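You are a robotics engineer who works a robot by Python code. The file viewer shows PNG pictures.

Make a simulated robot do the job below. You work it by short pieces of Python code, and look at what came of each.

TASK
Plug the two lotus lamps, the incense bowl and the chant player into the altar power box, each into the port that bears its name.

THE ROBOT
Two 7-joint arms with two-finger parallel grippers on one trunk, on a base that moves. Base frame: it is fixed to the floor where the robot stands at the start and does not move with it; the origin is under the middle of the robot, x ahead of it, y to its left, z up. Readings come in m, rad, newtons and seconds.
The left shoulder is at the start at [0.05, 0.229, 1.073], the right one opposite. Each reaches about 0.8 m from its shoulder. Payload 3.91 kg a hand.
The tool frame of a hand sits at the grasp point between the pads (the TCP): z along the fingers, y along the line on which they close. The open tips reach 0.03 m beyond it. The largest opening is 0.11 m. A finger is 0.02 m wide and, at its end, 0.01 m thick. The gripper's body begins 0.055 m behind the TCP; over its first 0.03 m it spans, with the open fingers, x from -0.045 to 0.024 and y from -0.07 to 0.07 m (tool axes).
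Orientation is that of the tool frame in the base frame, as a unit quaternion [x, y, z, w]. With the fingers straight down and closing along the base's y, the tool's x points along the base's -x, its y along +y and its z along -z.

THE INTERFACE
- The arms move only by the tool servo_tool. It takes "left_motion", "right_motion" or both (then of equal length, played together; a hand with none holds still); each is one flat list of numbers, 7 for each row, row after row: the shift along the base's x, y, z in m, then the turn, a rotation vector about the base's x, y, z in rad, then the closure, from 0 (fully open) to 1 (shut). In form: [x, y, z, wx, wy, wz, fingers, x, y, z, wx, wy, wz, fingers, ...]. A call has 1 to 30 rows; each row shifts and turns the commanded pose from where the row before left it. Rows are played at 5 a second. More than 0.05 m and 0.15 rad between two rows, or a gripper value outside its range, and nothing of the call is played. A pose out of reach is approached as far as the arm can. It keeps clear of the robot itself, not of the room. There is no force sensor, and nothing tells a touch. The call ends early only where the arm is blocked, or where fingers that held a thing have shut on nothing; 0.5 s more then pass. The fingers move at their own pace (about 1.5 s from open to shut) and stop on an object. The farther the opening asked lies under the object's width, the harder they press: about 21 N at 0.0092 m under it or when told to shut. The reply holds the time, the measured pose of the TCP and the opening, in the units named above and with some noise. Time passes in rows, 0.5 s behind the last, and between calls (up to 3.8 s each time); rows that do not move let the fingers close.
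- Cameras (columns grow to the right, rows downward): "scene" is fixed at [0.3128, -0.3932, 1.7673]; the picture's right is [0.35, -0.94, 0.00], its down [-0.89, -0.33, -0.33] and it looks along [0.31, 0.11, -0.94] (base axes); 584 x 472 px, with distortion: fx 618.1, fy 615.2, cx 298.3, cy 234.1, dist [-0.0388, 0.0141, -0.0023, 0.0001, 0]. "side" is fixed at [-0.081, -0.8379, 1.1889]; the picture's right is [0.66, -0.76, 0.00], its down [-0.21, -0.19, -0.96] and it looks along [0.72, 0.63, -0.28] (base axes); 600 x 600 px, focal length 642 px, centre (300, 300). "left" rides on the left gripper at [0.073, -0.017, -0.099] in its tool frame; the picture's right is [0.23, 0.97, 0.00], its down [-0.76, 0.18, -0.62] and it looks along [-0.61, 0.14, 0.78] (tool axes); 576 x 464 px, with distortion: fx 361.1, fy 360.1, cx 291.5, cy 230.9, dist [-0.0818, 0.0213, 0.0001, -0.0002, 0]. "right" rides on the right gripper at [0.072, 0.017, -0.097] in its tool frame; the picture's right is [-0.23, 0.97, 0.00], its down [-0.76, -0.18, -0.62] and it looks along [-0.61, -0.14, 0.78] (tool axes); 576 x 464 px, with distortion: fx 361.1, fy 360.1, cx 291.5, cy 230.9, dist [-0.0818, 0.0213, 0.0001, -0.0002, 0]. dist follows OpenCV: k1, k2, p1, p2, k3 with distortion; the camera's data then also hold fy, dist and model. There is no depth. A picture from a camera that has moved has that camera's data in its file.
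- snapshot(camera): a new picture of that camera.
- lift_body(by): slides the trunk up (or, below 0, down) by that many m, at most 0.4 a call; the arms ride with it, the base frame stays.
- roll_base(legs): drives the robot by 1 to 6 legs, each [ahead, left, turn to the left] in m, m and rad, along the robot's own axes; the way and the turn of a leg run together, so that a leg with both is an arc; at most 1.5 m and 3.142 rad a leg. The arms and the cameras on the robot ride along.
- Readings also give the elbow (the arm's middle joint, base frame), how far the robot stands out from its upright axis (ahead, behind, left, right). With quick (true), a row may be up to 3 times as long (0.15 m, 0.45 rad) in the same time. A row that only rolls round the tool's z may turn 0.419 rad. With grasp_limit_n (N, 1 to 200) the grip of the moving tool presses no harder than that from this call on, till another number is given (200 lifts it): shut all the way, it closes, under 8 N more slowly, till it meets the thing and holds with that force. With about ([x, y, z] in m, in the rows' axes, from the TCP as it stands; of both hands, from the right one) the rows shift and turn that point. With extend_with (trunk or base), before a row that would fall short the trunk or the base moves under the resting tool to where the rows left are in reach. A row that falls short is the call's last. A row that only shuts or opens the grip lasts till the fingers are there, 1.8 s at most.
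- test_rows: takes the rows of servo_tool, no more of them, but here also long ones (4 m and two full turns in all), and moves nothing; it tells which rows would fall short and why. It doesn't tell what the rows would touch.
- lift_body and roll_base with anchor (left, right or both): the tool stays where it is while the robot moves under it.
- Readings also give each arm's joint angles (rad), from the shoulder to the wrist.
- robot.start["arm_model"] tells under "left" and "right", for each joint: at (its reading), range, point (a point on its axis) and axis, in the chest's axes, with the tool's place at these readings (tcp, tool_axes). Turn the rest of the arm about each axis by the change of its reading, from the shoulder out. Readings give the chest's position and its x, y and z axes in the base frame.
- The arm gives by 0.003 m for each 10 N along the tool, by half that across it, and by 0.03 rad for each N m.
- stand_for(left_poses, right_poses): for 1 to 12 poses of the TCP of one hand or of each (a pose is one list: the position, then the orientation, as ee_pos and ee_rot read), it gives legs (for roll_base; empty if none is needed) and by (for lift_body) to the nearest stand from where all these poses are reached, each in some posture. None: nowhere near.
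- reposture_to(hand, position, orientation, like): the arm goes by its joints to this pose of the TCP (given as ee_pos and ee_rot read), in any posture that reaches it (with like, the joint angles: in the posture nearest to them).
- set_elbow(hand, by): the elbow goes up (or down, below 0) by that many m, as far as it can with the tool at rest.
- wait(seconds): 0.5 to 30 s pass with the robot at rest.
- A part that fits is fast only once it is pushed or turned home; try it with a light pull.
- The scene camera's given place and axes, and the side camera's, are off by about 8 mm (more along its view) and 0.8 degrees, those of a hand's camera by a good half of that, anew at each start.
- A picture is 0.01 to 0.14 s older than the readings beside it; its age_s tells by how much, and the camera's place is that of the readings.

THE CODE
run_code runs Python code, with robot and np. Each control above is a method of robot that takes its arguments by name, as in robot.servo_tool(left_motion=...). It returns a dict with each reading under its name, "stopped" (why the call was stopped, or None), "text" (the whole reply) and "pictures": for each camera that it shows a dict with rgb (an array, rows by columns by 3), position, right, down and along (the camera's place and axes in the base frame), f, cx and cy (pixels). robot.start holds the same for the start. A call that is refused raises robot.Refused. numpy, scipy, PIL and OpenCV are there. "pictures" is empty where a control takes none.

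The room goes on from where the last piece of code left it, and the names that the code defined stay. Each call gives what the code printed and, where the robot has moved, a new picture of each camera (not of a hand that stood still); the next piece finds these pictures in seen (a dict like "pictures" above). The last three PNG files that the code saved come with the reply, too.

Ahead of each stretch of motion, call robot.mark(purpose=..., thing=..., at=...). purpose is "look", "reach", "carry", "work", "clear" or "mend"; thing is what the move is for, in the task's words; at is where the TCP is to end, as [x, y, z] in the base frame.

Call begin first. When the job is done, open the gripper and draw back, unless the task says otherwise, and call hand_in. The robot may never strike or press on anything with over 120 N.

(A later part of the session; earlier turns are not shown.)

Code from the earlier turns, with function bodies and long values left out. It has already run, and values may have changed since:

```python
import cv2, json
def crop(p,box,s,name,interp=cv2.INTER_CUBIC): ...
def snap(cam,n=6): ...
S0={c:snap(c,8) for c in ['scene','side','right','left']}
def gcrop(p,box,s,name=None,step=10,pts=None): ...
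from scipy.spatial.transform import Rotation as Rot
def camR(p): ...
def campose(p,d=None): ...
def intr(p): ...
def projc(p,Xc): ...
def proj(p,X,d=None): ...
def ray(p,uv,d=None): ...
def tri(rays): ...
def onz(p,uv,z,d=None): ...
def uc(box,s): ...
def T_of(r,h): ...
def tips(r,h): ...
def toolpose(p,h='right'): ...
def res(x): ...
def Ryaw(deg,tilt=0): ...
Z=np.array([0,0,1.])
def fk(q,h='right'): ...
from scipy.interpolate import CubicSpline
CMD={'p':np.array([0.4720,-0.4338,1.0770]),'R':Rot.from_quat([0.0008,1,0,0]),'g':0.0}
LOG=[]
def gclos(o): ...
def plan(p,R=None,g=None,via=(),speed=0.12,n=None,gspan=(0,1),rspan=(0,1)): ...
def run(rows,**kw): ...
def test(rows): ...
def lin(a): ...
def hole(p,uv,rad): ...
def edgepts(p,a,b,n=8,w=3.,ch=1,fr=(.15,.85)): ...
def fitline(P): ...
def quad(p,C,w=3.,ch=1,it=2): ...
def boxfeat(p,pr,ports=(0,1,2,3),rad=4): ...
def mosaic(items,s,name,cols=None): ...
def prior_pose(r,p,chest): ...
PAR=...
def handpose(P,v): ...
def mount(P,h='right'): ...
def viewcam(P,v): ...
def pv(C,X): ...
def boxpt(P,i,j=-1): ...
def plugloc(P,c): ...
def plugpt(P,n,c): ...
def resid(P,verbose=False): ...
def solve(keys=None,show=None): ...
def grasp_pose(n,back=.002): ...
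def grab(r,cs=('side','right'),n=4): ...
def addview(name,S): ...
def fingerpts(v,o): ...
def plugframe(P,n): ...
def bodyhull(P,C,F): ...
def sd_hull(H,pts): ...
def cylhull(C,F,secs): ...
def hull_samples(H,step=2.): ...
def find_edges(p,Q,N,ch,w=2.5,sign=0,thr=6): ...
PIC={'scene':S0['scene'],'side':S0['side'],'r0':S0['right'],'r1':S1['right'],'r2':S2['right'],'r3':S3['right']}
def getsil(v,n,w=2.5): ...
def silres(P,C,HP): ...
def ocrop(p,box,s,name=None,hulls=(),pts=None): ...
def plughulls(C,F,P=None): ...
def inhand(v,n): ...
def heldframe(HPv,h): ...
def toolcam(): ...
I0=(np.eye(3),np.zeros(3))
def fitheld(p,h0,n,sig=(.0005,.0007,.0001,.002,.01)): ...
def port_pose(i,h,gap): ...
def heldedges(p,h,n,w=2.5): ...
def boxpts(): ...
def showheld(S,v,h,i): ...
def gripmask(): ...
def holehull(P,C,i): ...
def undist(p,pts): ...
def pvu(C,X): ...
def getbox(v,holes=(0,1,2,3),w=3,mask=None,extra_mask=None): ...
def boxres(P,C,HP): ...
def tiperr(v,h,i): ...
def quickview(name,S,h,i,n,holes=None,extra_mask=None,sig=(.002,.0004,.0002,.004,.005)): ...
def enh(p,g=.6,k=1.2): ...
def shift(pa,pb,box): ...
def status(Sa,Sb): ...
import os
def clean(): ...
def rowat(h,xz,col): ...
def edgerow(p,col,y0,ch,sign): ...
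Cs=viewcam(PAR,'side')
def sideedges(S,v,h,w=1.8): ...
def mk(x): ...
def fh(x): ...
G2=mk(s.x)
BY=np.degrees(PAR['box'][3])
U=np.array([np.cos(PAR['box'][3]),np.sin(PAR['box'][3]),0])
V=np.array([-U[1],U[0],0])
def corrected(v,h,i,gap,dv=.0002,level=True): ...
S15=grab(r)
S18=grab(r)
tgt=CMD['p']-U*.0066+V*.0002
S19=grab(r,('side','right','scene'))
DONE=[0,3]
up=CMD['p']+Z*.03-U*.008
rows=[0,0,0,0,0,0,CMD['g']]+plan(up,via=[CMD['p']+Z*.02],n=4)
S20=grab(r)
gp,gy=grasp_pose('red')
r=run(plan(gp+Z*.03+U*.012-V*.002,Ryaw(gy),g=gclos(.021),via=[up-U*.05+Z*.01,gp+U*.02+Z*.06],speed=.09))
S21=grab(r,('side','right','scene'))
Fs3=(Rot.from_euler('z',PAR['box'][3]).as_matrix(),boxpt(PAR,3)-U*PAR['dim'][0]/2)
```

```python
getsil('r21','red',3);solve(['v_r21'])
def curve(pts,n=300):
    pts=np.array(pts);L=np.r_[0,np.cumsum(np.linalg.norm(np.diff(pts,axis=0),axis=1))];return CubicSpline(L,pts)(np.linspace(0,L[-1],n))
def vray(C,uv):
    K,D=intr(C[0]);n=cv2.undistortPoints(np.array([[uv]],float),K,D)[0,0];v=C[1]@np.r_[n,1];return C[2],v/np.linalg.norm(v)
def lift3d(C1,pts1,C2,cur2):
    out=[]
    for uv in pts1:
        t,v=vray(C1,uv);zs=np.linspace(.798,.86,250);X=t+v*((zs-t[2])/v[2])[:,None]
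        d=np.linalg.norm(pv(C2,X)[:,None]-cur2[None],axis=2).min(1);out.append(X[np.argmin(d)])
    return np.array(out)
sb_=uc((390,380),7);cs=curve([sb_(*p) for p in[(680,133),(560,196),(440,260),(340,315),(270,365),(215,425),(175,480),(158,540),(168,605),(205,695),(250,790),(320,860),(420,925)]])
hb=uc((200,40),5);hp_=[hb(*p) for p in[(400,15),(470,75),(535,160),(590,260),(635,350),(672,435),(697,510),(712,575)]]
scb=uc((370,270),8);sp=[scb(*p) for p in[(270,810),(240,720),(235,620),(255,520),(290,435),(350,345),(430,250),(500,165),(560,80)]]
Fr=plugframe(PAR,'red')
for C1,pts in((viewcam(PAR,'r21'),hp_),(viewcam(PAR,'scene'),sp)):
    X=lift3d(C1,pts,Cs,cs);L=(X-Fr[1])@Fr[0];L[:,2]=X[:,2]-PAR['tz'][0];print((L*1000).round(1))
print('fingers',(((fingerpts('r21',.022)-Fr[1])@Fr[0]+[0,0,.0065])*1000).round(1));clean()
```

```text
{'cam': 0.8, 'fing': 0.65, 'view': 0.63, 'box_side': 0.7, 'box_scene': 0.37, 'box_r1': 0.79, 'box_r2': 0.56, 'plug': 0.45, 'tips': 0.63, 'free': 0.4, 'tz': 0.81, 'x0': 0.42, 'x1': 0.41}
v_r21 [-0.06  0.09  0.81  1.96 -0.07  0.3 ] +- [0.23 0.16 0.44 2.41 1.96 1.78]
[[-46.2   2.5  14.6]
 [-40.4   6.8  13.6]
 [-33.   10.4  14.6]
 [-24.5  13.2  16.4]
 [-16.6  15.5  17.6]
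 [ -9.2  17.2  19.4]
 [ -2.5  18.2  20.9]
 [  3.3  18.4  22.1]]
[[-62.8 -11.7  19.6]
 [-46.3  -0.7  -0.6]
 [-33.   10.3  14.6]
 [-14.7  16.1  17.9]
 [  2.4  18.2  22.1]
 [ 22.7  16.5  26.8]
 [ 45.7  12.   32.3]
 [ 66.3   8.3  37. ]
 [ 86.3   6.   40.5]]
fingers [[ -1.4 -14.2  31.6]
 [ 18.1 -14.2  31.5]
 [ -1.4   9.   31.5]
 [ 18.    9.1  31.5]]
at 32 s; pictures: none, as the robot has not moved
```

```python
cen=Fr[1].copy();cen[2]=PAR['tz'][0]+.03
def loc(x,y,z): return cen+Fr[0]@np.array([x,y,z])*.001
def path(points,gs=None):
    rows=[]
    for i,p in enumerate(points):
        if gs is not None: CMD['g']=gs[i]
        rows+=[*(p-CMD['p']),0,0,0,CMD['g']];CMD['p']=np.array(p)
    return [float(v) for v in rows]
robot.mark(purpose="reach",thing="yellow lotus lamp's plug",at=[float(v) for v in loc(-2,0,.5)])
pts=[loc(8,-5,29),loc(5,-7.5,26),loc(2,-8,21),loc(0,-7,16.5),loc(-1,-4,15.3),loc(-2,-1.2,14.7),loc(-2,-.6,11),loc(-2,-.2,5.5),loc(-2,0,1.8),loc(-2,.2,.5)]
rows=path(pts)+[0,0,0,0,0,0,1.0];CMD['g']=1.0
r=run(rows);S22=grab(r,('side','right','scene'));addview('r22',S22);PIC['r22']=S22['right']
R0_=inhand('r22','red');print(R0_*1000);R0_[1]=0;R0_[4]=0.008
R1,E=fitheld(S22['right'],R0_,'red',sig=(.0007,.0004,.0005,.002,.005))
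ocrop(S22['right'],(240,115,360,255),7,'a.png',plughulls(toolcam(),heldframe(I0,R1)),E)
E22=sideedges(S22,'r22',R1);print(sd_hull(bodyhull(PAR,Cs,heldframe(handpose(PAR,'r22'),R1)),E22))
ocrop(S22['side'],(405,420,465,470),16,'b.png',plughulls(Cs,heldframe(handpose(PAR,'r22'),R1))[:1],pv(Cs,fingerpts('r22',.0123)))
```

```text
stopped None t 34.6 
 cmd [ 0.5404 -0.521   0.8301] ee [0.5406, -0.5213, 0.8305] fk(chest) [ 0.3942 -0.44   -0.2424] chest [0.1471, -0.0801, 1.0727] [-0.293, 0.21] 
 rot err ee [-0.0006 -0.006   0.0028] fk [-0.0008 -0.0067  0.0016] open 0.0121 q [-0.693, 1.881, 0.342, 1.82, -1.421, 1.15, -2.583] elbow [0.2742, -0.6015, 1.1383] 
 cmd-fk [ 0.1462 -0.0809  1.0725]
[-1.9757  0.0272 25.057   6.2683 -1.6858]
held [-2.78 -0.06 24.67  6.24 10.79] 25 0.49
[ 0.0302 -0.0892 -0.2697 -0.3468 -0.369  -0.6673]
at 35 s; pictures: scene, right, side, a.png, b.png
```

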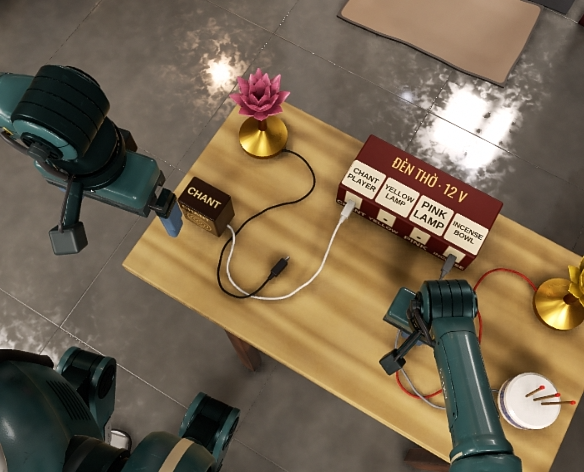

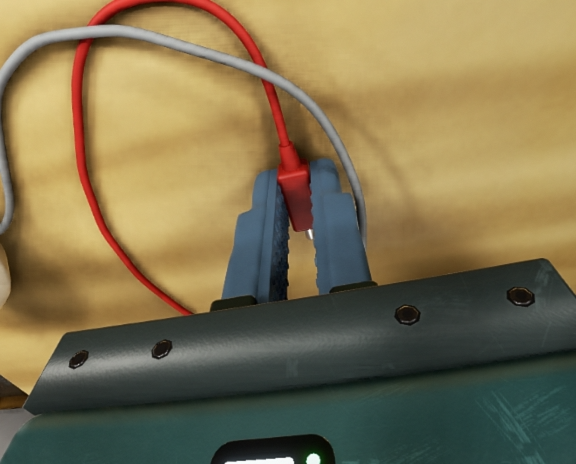

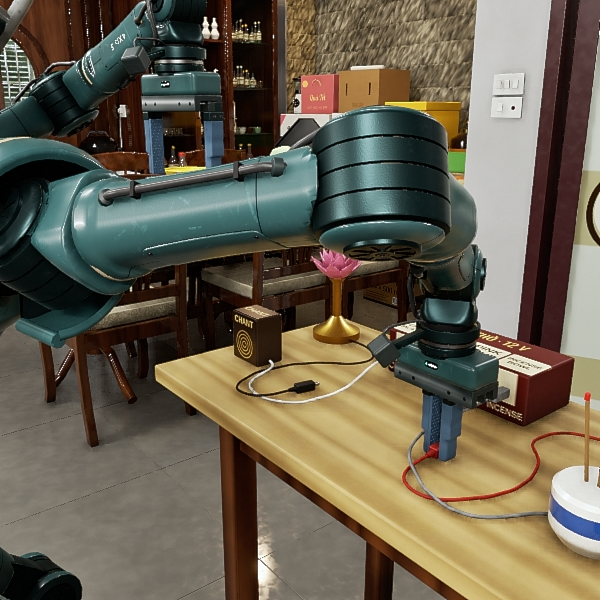

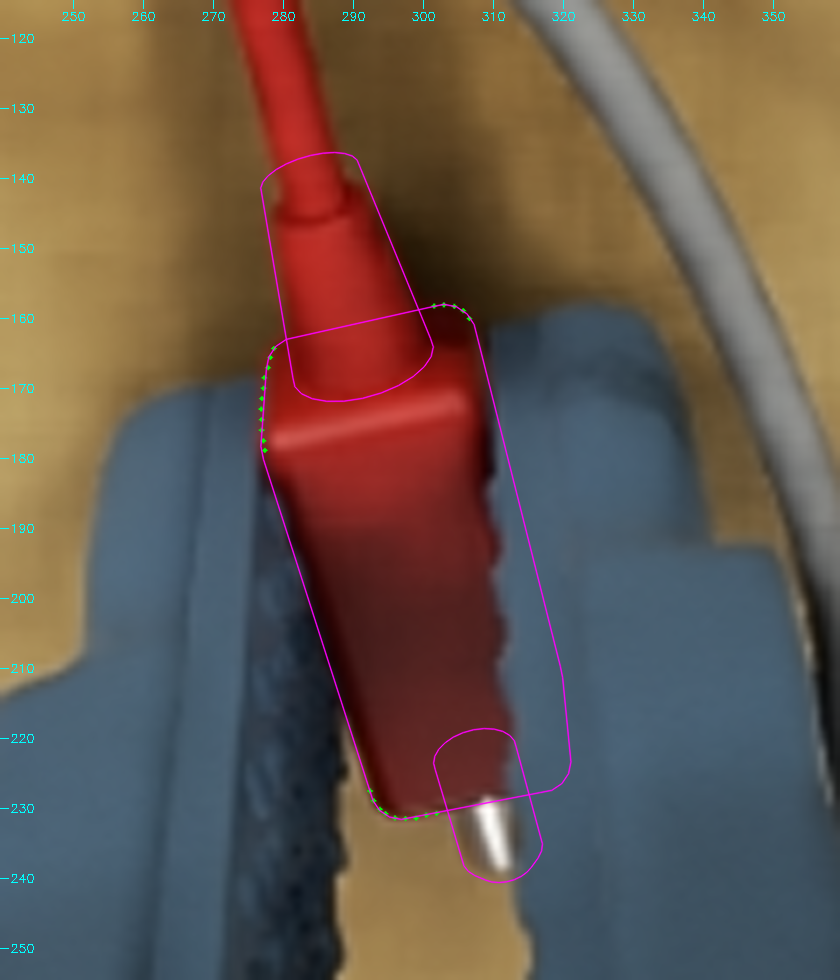

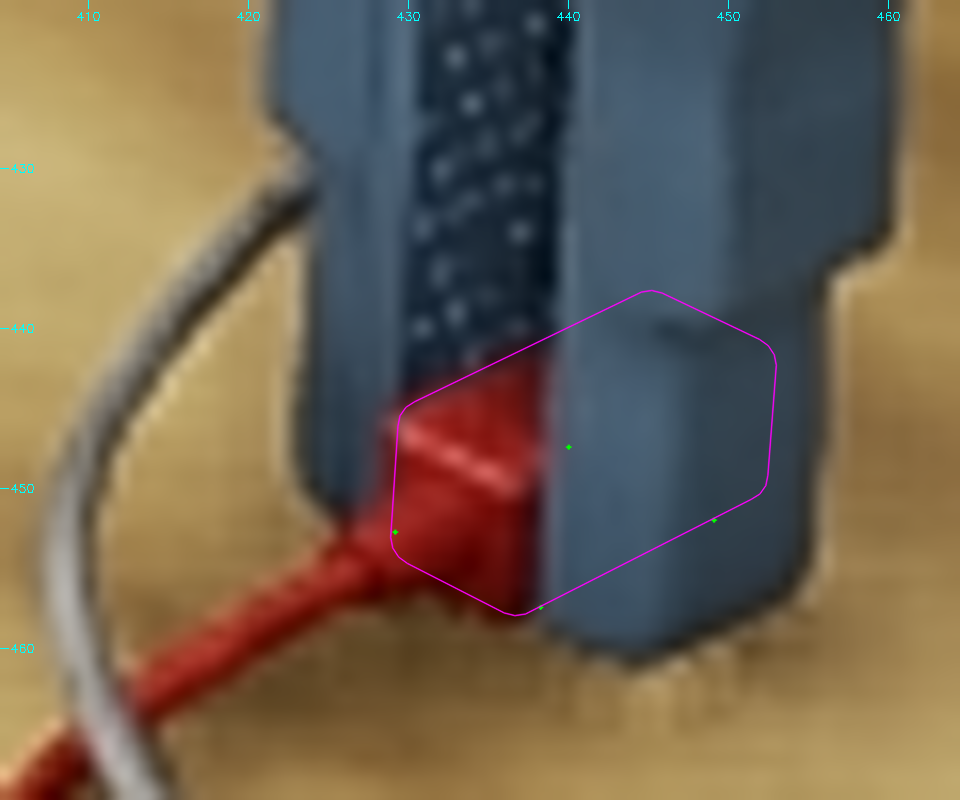

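```python
sc3=uc((160,40),3)
redc=[sc3(*p) for p in[(1130,750),(1090,708),(1025,688),(970,712),(940,770),(958,850),(950,930),(915,995),(850,1047),(780,1073),(725,1050),(708,1000),(725,950),(745,912)]]
blk=[sc3(*p) for p in[(372,328),(430,355),(463,420),(425,480),(340,497),(260,545),(195,625),(175,700),(195,755),(245,771),(295,752),(338,708)]]
for c_ in(redc,blk):
    X=np.array([onz(S0['scene'],uv,.802,PAR['c_scene']) for uv in curve(c_,60)]);print('len',np.linalg.norm(np.diff(X,axis=0),axis=1).sum(),'root',X[0]@U,X[0]@V)
R1[2]=.0249;R1[0]=-.00293
pp,Rp=port_pose(1,R1,.005);pp=pp+V*.0002
def splan(pts,R=None,speed=.07):
    pts=np.array([CMD['p'],*pts]);L=np.r_[0,np.cumsum(np.linalg.norm(np.diff(pts,axis=0),axis=1))];cs_=CubicSpline(L,pts,bc_type='natural')
    n=int(np.clip(np.ceil(L[-1]/speed*5),3,30));t=(np.arange(n)+.5)/n;w=np.clip(np.minimum(t,1-t)/.25,0,1);w=np.sin(w*np.pi/2)**1.5;s=np.r_[0,np.cumsum(w)]/w.sum()
    Pn=cs_(s*L[-1]);R=R if R is not None else CMD['R'];rv=(R*CMD['R'].inv()).as_rotvec();sr=np.clip((s-.05)/.7,0,1)
    rows=[]
    for i in range(n): rows+=[*(Pn[i+1]-Pn[i]),*(rv*(sr[i+1]-sr[i])),CMD['g']]
    CMD.update(p=pts[-1].copy(),R=R);return [float(v) for v in rows],Pn
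def uvz(u,v,dz): return U*u+V*v+Z*(PAR['tz'][0]+.03+dz)
print(CMD['p']@U,CMD['p']@V,pp@U,pp@V,pp[2]-.8296)
rows,Pn=splan([uvz(.632,-.417,.010),uvz(.665,-.431,.020),uvz(.69,-.432,.045),uvz(.70,-.40,.070),uvz(.702,-.335,.064),uvz(.708,-.293,.042),pp],Rot.from_rotvec(-V*.004)*Ryaw(BY))
print((np.stack([Pn@U,Pn@V,Pn[:,2]-.8296],1)*1000).round().T);test(rows)
robot.mark(purpose="carry",thing="yellow lotus lamp's plug",at=[float(v) for v in pp])
r=run(rows);S23=grab(r,('side','right','scene'))
def seatedmask(v):
    m=np.zeros((464,576),np.uint8);C=viewcam(PAR,v)
    for i in DONE:
        F=(Rot.from_euler('z',PAR['box'][3]).as_matrix(),boxpt(PAR,i)-U*PAR['dim'][0]/2);H=bodyhull(PAR,C,F)
        cv2.fillPoly(m,[H.points[H.vertices].round().astype(np.int32)],1)
    return cv2.dilate(m,np.ones((11,11),np.uint8))
addview('r23',S23)
e,h2,e2=quickview('r23',S23,R1,1,'red',holes=[1,2],extra_mask=seatedmask('r23'),sig=(.002,.0004,.00002,.002,.005))
mosaic([(enh(S['right'],.6,1.2),(265,125,325,255)) for S in(S22,S23)],9,'a.png')
```

```text
len 0.45914374815528575 root 0.7942224396351967 -0.5525218881048048
len 0.45699901324814357 root 0.8024249755314846 -0.07271666116831503
0.6272781413809628 -0.41226757851583246 0.7291365948311651 -0.28604038270563886 0.03421889867406125
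[[ 627.  628.  630.  636.  650.  667.  682.  691.  697.  700.  701.  703.  703.  702.  701.  703.  712.  722.  728.  729.]
 [-412. -413. -415. -420. -426. -432. -434. -431. -420. -403. -386. -369. -351. -333. -315. -299. -291. -287. -286. -286.]
 [   0.    2.    7.   13.   17.   21.   33.   47.   60.   69.   73.   73.   69.   63.   55.   46.   40.   36.   35.   34.]]
every row is in reach
stopped None t 38.7 
 cmd [ 0.6638 -0.4157  0.8638] ee [0.6628, -0.4166, 0.8634] fk(chest) [ 0.5178 -0.3358 -0.2094] chest [0.1463, -0.0816, 1.074] [-0.293, 0.21] 
 rot err ee [ 0.0002 -0.002   0.0034] fk [ 0.     -0.0007  0.0014] open 0.012 q [-1.031, 2.4, 0.625, 1.47, -1.075, 1.098, -2.539] elbow [0.4073, -0.5112, 1.182] 
 cmd-fk [ 0.146  -0.0798  1.0732]
view corr [ 0.43 -0.03  0.39  1.19  0.35  2.46] rms 0.36 84
actual-cmd uvz [ 0.03 -1.13  0.7 ]
held [-2.81 -0.12 24.9   6.07  9.96] 23 0.43
tip-hole (u,v,z) mm [-5.01 -0.47  0.66] axis dev (v,z) 0.0155 -0.0015
tip-hole (u,v,z) mm [-5.13 -0.55  0.67] axis dev (v,z) 0.0147 -0.0013
at 39 s; pictures: scene, right, side, b.png, c.png, a.png
```

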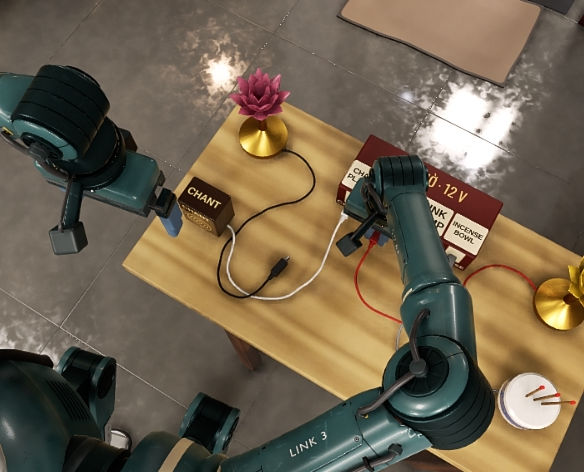

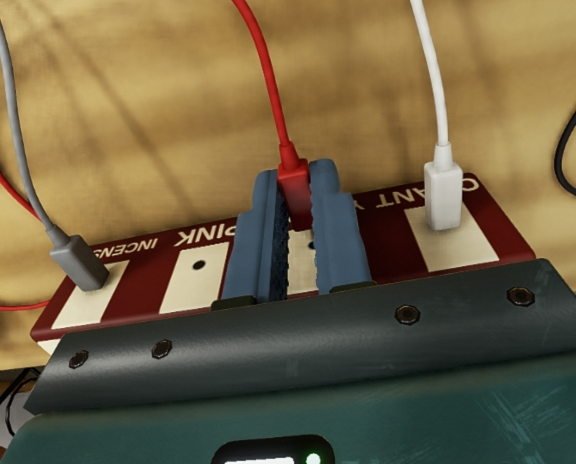

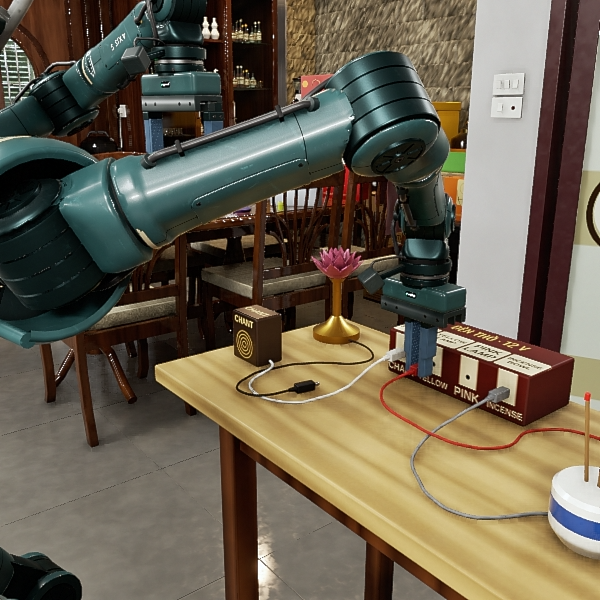

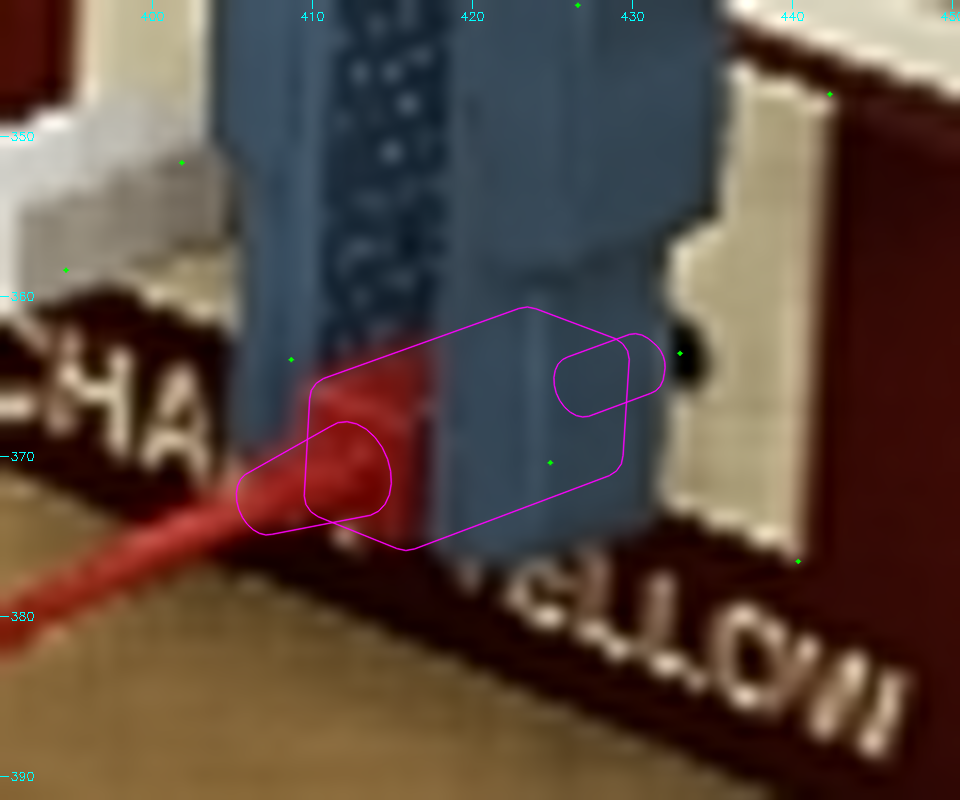

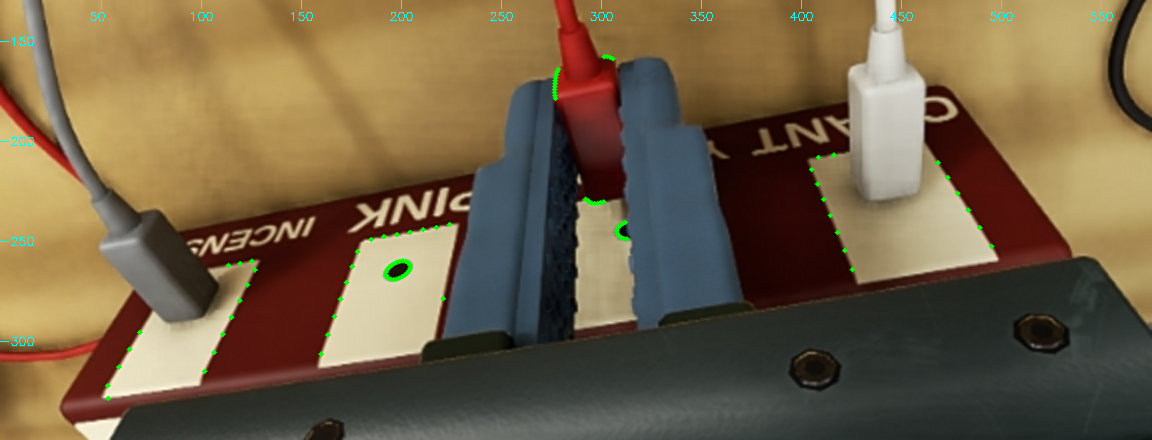

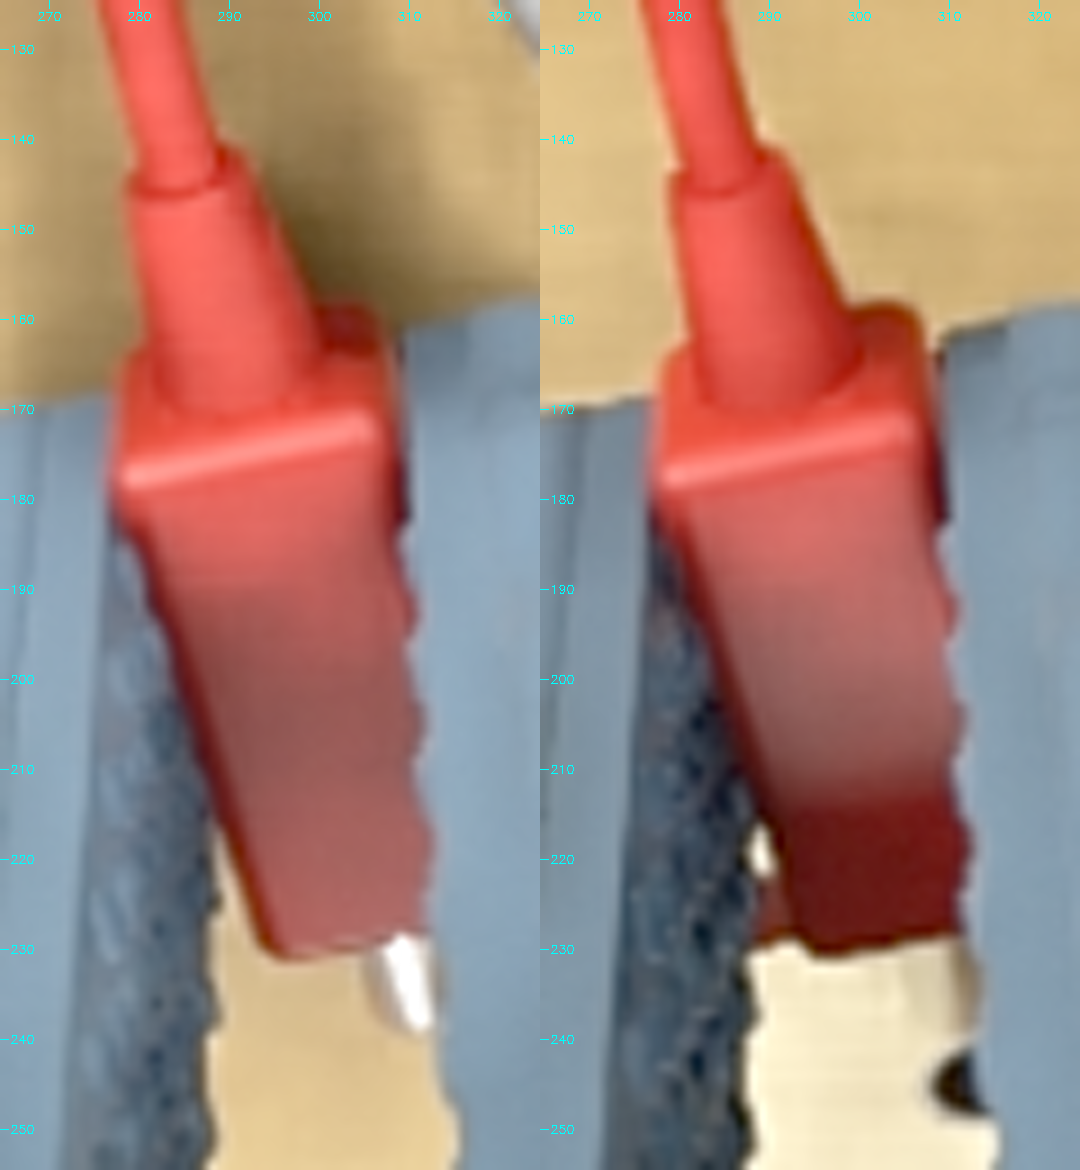

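```python
def look(name,h,i,n,holes):
    S=grab(LOG[-1][1]);addview(name,S)
    e,h2,e2=quickview(name,S,h,i,n,holes=holes,extra_mask=seatedmask(name),sig=(.002,.0004,.00002,.002,.005));print('chest tilt',S['r']['chest axes'][0][2])
    return S,e,e2
robot.mark(purpose="work",thing="yellow lotus lamp's plug into the YELLOW port",at=[float(v) for v in CMD['p']+U*.0145])
run(plan(CMD['p']+U*.0035-Z*.00015,n=2))
S24,e,e2=look('r24',R1,1,'red',[2]);ims=[(enh(S24['right'],.55,1.3),(285,205,325,255))]
if abs(e[1]-.0003)<.0005 and abs(e[2]+.0001)<.0005:
    run(plan(CMD['p']+U*(.0055-e[0])-V*(e[1]-.0003)*.4-Z*e[2]*.4,n=4))
    S25,e,e2=look('r25',R1,1,'red',[2]);status(S23,S25);ims.append((enh(S25['right'],.55,1.3),(285,205,325,255)))
clean();mosaic(ims,15,'c.png')
```

```text
stopped None t 39.3 
 cmd [ 0.6673 -0.4163  0.8637] ee [0.666, -0.4166, 0.8647] fk(chest) [ 0.5208 -0.3364 -0.2093] chest [0.1463, -0.0816, 1.074] [-0.293, 0.21] 
 rot err ee [ 0.0004 -0.      0.0034] fk [-0.0015 -0.0008  0.0028] open 0.012 q [-1.038, 2.407, 0.628, 1.454, -1.07, 1.101, -2.548] elbow [0.4081, -0.5105, 1.1821] 
 cmd-fk [ 0.1464 -0.08    1.073 ]
view corr [ 0.11 -0.2  -0.03  1.42  0.81  1.14] rms 0.35 100
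actual-cmd uvz [-0.63 -1.14  0.78]
held [-2.8  -0.11 24.9   6.09 10.42] 24 0.33
tip-hole (u,v,z) mm [-2.2  -0.51  0.55] axis dev (v,z) 0.0148 -0.0027
tip-hole (u,v,z) mm [-2.32 -0.57  0.55] axis dev (v,z) 0.0144 -0.0026
chest tilt -0.0001
at 39 s; pictures: scene, side, c.png
```

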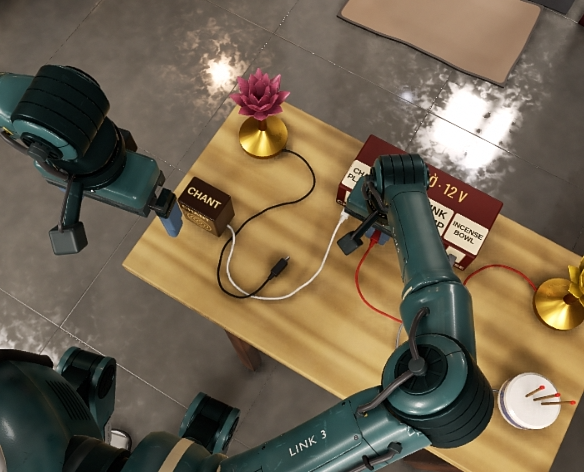

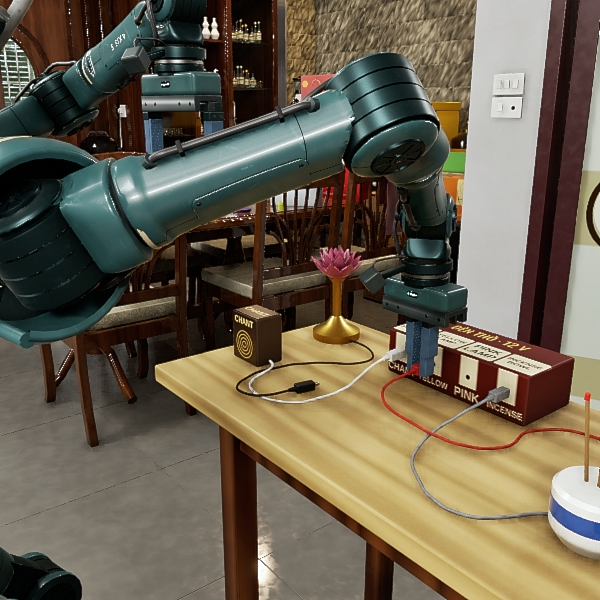

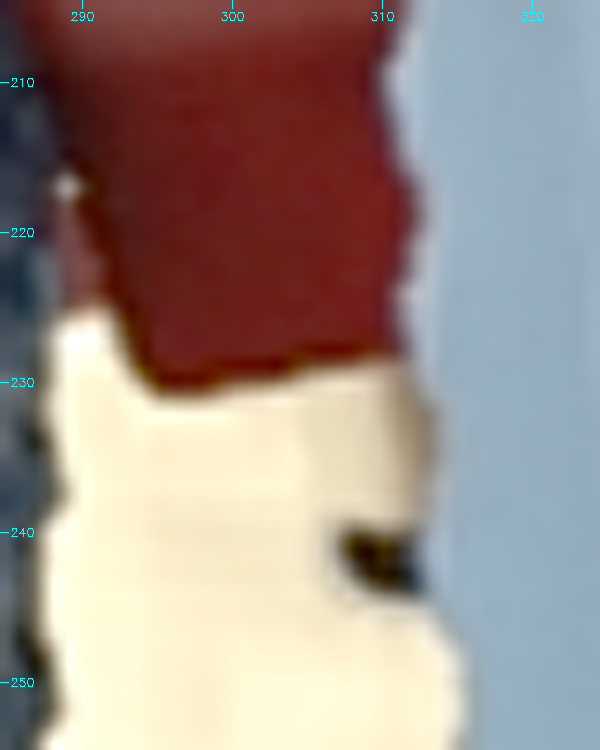

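```python
p0=CMD['p']+V*.00065-Z*.00055
run(path([p0+U*.0004,p0+U*.0015,p0+U*.004,p0+U*.0065,p0+U*.0077]))
S25,e,e2=look('r25',R1,1,'red',[2]);status(S23,S25);ims=[(enh(S25['right'],.55,1.3),(285,205,325,255))]
if min(e[0],e2[0])>.0025:
    lag=(CMD['p']-handpose(PAR,'r25')[1])@U
    run(plan(CMD['p']+U*(.0094-e[0]+.0062-lag),n=5))
    S26,e,e2=look('r26',R1,1,'red',[2]);status(S23,S26);ims.append((enh(S26['right'],.55,1.3),(285,205,325,255)))
clean();mosaic(ims,15,'c.png')
```

```text
stopped None t 40.6 
 cmd [ 0.6749 -0.4171  0.8631] ee [0.6723, -0.4184, 0.8643] fk(chest) [ 0.5268 -0.3366 -0.2107] chest [0.146, -0.0813, 1.0725] [-0.293, 0.21] 
 rot err ee [-0.0011  0.0061 -0.0006] fk [-0.0019  0.0065  0.0013] open 0.012 q [-1.059, 2.424, 0.637, 1.415, -1.054, 1.112, -2.566] elbow [0.4135, -0.5083, 1.1795] 
 cmd-fk [ 0.1482 -0.0805  1.0738]
view corr [-0.43  0.35 -0.04  1.74 -0.18  1.5 ] rms 0.38 103
actual-cmd uvz [-2.81 -0.91  0.45]
held [-2.82 -0.16 24.9   5.91 10.07] 24 0.4
tip-hole (u,v,z) mm [ 3.19  0.27 -0.47] axis dev (v,z) 0.0125 -0.008
tip-hole (u,v,z) mm [ 3.08  0.16 -0.46] axis dev (v,z) 0.0118 -0.0076
chest tilt 0.0005
plug shift px [array([ 0.02, -0.83]), array([ 0.08, -0.24])]
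box shift px [0.05 0.02]
stopped None t 41.8 
 cmd [ 0.6844 -0.4189  0.8631] ee [0.6783, -0.4191, 0.8635] fk(chest) [ 0.5336 -0.3378 -0.2113] chest [0.1447, -0.0811, 1.0732] [-0.293, 0.21] 
 rot err ee [-0.0003  0.0141  0.0014] fk [0.0021 0.0167 0.0014] open 0.012 q [-1.084, 2.44, 0.651, 1.365, -1.033, 1.131, -2.595] elbow [0.4195, -0.5025, 1.1733] 
 cmd-fk [ 0.1508 -0.0811  1.0744]
view corr [-0.15  0.21  0.77  1.61 -1.    1.84] rms 0.39 100
actual-cmd uvz [-5.51 -0.87  0.6 ]
held [-2.78 -0.16 24.9   6.07  7.37] 18 0.42
tip-hole (u,v,z) mm [ 9.88  0.34 -0.54] axis dev (v,z) 0.0137 -0.0164
tip-hole (u,v,z) mm [ 9.73  0.16 -0.53] axis dev (v,z) 0.0103 -0.0162
chest tilt 0.0015
plug shift px [array([ 0.15, -0.95]), array([ 0.18, -0.28])]
box shift px [0.06 0.02]
at 42 s; pictures: scene, right, side, c.png
```

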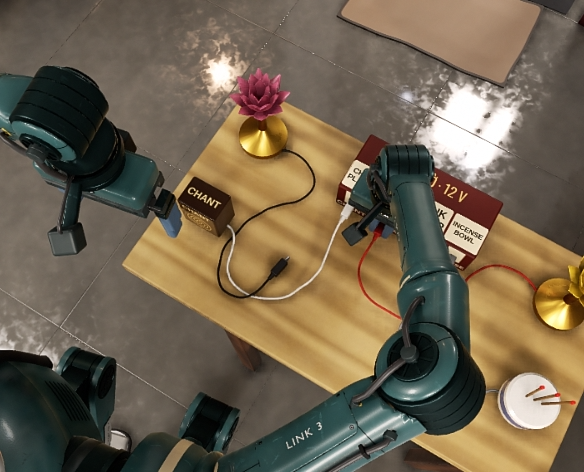

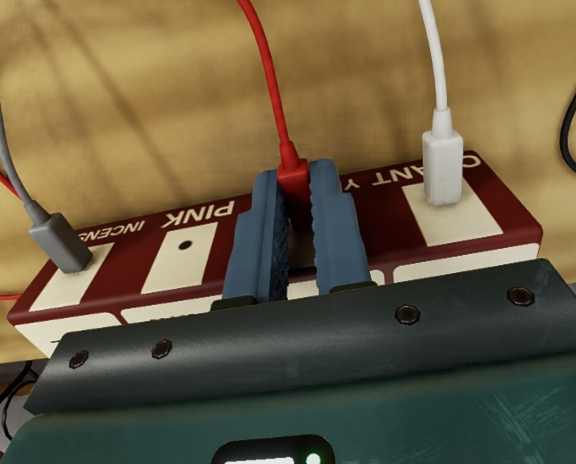

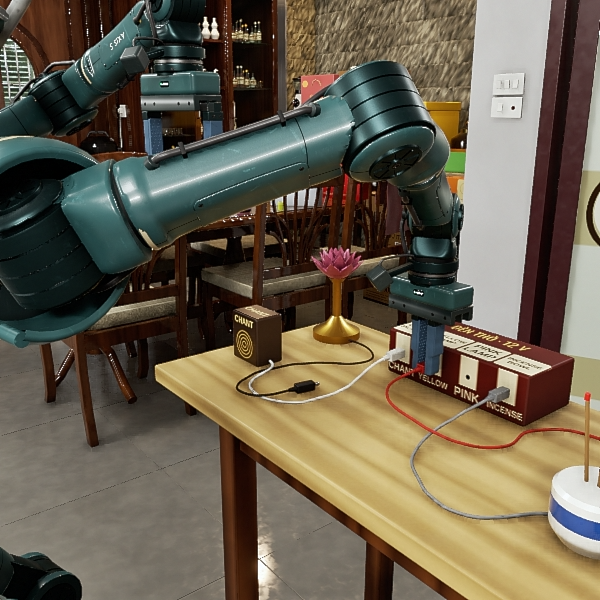

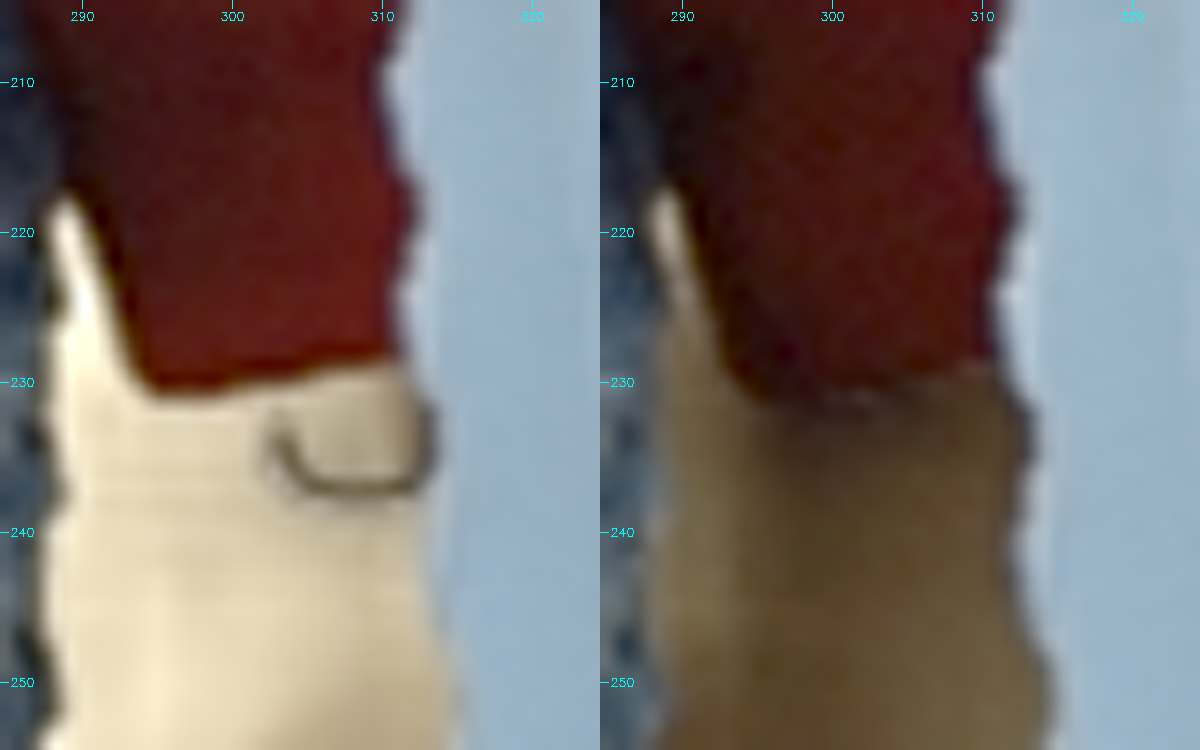

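```python
tgt=CMD['p']-U*.0068
robot.mark(purpose="work",thing="yellow lotus lamp's plug, light pull to check",at=[float(v) for v in tgt])
run(plan(tgt,n=4));S27,e,e2=look('r27',R1,1,'red',[2]);status(S23,S27);clean()
if e[0]>.0092:
    DONE=[0,1,3]
    up=CMD['p']+Z*.03-U*.008
    robot.mark(purpose="clear",thing="yellow lotus lamp's plug",at=[float(v) for v in up])
    CMD['g']=gclos(.03)
    r=run([0,0,0,0,0,0,CMD['g']]+plan(up,via=[CMD['p']+Z*.02],n=4));S28=grab(r,('side','right','scene'))
    print('black moved',shift(S0['side'],S28['side'],(290,376,321,397)),shift(S0['scene'],S28['scene'],(266,252,292,280)))
    gp,gy=grasp_pose('black')
    rows=plan(gp+Z*.02,Ryaw(gy),via=[up-U*.05+V*.04+Z*.005,gp+Z*.055],speed=.1);test(rows)
    robot.mark(purpose="reach",thing="pink lotus lamp's plug",at=[float(v) for v in gp+Z*.0005])
    r=run(rows);S29=grab(r,('side','right','scene'));addview('r29',S29);PIC['r29']=S29['right']
    def seatF(i,out=0): return (Rot.from_euler('z',PAR['box'][3]).as_matrix(),boxpt(PAR,i)-U*(out+PAR['dim'][0]/2))
    ocrop(S29['side'],(375,330,525,420),8,'a.png',[bodyhull(PAR,Cs,seatF(i)) for i in DONE])
    ocrop(S29['right'],(200,40,400,260),4,'b.png',[bodyhull(PAR,viewcam(PAR,'r29'),plugframe(PAR,'black'))])
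```

```text
stopped None t 42.8 
 cmd [ 0.6777 -0.4176  0.8631] ee [0.6779, -0.419, 0.8632] fk(chest) [ 0.5324 -0.3377 -0.2106] chest [0.1456, -0.0805, 1.0732] [-0.293, 0.21] 
 rot err ee [-0.0014  0.0021 -0.0006] fk [-0.0015  0.0008 -0.0003] open 0.012 q [-1.07, 2.433, 0.642, 1.389, -1.047, 1.112, -2.578] elbow [0.4177, -0.5003, 1.1778] 
 cmd-fk [ 0.1453 -0.0799  1.0737]
view corr [ 0.32  0.23  0.15  1.12 -0.7   2.42] rms 0.37 100
actual-cmd uvz [ 0.91 -0.84  0.36]
held [-2.8  -0.16 24.9   6.04  6.44] 19 0.51
tip-hole (u,v,z) mm [ 9.84  0.36 -0.42] axis dev (v,z) 0.0128 -0.0028
tip-hole (u,v,z) mm [ 9.71  0.16 -0.42] axis dev (v,z) 0.0084 -0.0026
chest tilt -0.0001
plug shift px [array([ 0.11, -0.86]), array([ 0.2 , -0.29])]
box shift px [0.06 0.02]
stopped None t 44.6 
 cmd [ 0.6698 -0.4162  0.8931] ee [0.67, -0.4161, 0.895] fk(chest) [ 0.5236 -0.3359 -0.1799] chest [0.1454, -0.0804, 1.0732] [-0.293, 0.21] 
 rot err ee [-0.0016  0.0001 -0.0006] fk [-0.0013 -0.002  -0.    ] open 0.0299 q [-0.984, 2.41, 0.637, 1.443, -1.044, 1.162, -2.559] elbow [0.4048, -0.5083, 1.1906] 
 cmd-fk [ 0.1463 -0.0803  1.073 ]
black moved [ 0.09 -0.06] [-0.05 -0.07]
every row is in reach
stopped None t 47.1 
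 cmd [ 0.5691 -0.2858  0.8496] ee [0.567, -0.2875, 0.8495] fk(chest) [ 0.4212 -0.2053 -0.2238] chest [0.1452, -0.0821, 1.0734] [-0.293, 0.21] 
 rot err ee [-0.0039  0.0007  0.0037] fk [-0.0039  0.0016  0.0053] open 0.0299 q [-0.991, 2.48, 0.709, 1.957, -1.276, 0.995, -1.777] elbow [0.4173, -0.4888, 1.2] 
 cmd-fk [ 0.1479 -0.0805  1.0734]
at 47 s; pictures: scene, right, side, a.png, b.png
```

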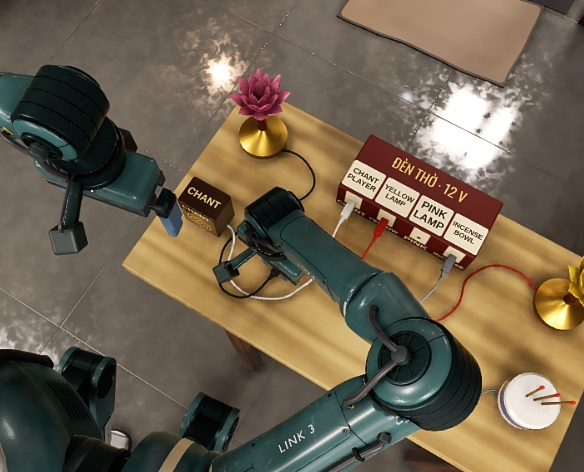

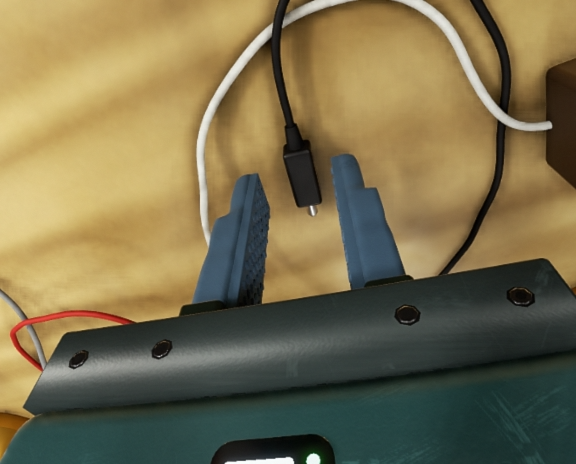

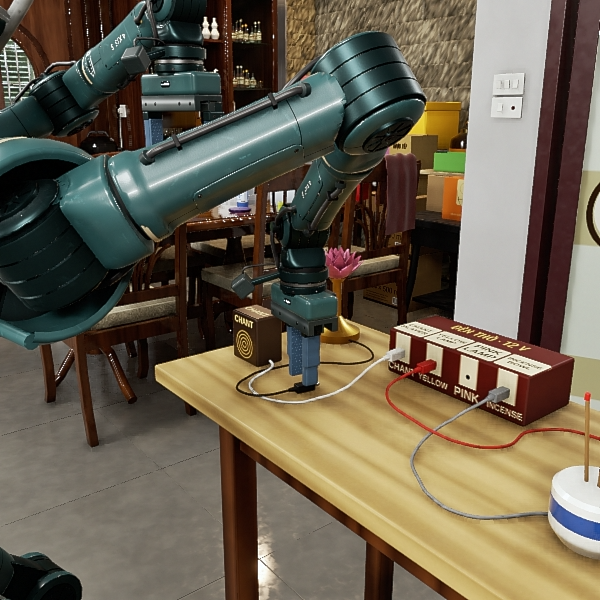

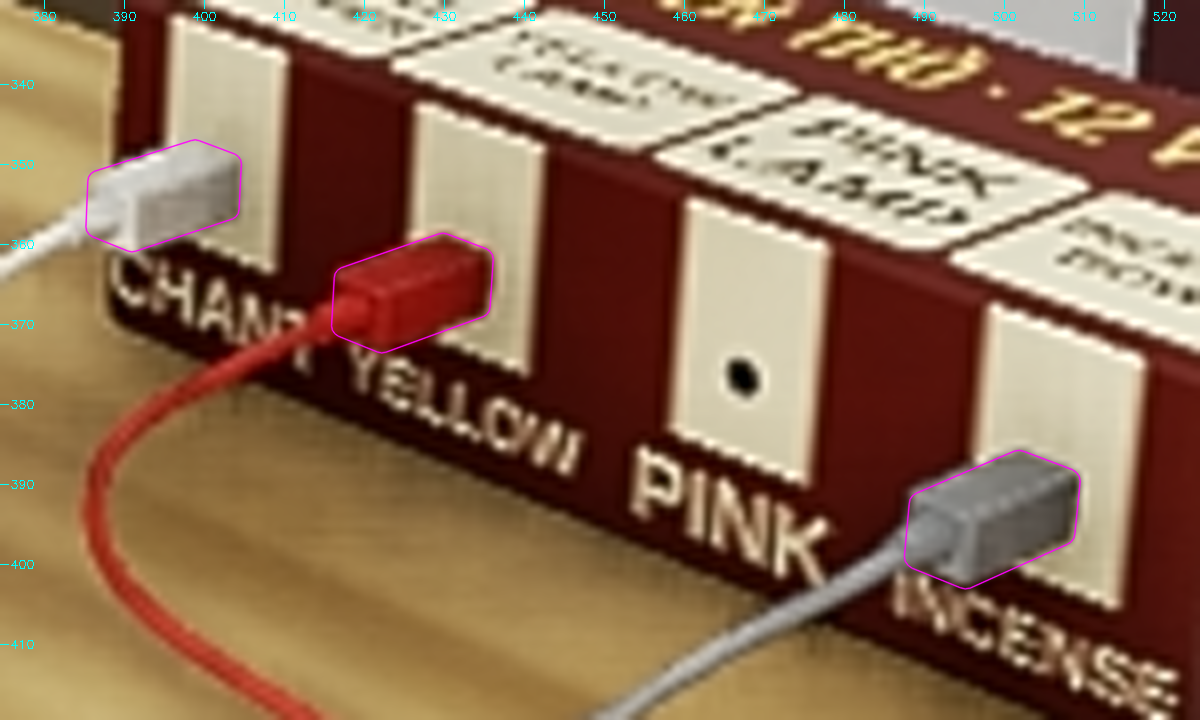

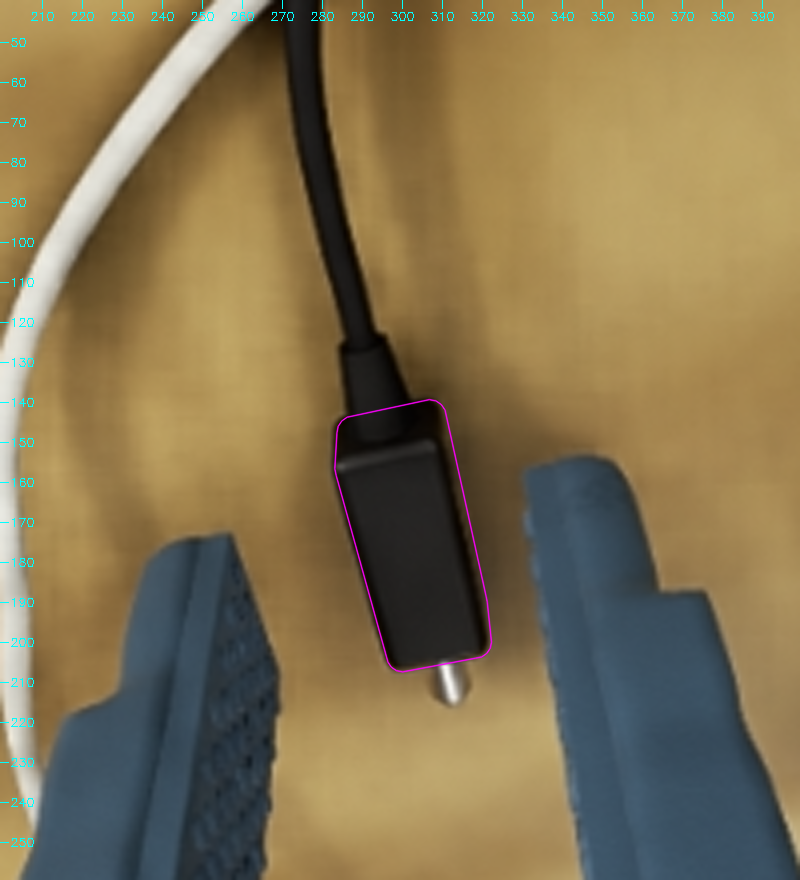

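```python
rows=plan(gp+[.0005,.0008,.0008],g=gclos(.026),n=4)+[0,0,0,0,0,0,1.0];CMD['g']=1.0
r=run(rows);S30=grab(r,('side','right','scene'));addview('r30',S30);PIC['r30']=S30['right']
K0=inhand('r30','black');print(K0*1000);K0[1]=0;K0[4]=0.008
K1,E=fitheld(S30['right'],K0,'black',sig=(.0007,.0004,.0003,.002,.005))
ocrop(enh(S30['right']),(240,115,360,255),7,'a.png',plughulls(toolcam(),heldframe(I0,K1)),E)
ocrop(enh(S30['side']),(275,360,335,405),16,'b.png',plughulls(Cs,heldframe(handpose(PAR,'r30'),K1))[:1],pv(Cs,fingerpts('r30',.0123)))
gcrop(S29['side'],(225,330,560,470),4,'c.png',step=20)
```

```text
stopped None t 48.8 
 cmd [ 0.5696 -0.285   0.8304] ee [0.5697, -0.2855, 0.8309] fk(chest) [ 0.4233 -0.2044 -0.2429] chest [0.1452, -0.0821, 1.0734] [-0.293, 0.21] 
 rot err ee [-0.0039  0.0007  0.0037] fk [-0.0042  0.0011  0.0031] open 0.012 q [-1.035, 2.501, 0.693, 1.939, -1.306, 0.953, -1.761] elbow [0.4227, -0.4872, 1.1911] 
 cmd-fk [ 0.1462 -0.0806  1.0733]
[-1.7207 -0.2755 24.8268  0.9329 -2.9885]
held [-2.48 -0.09 24.68  0.82 10.32] 24 0.44
at 49 s; pictures: scene, right, side, a.png, b.png, c.png
```

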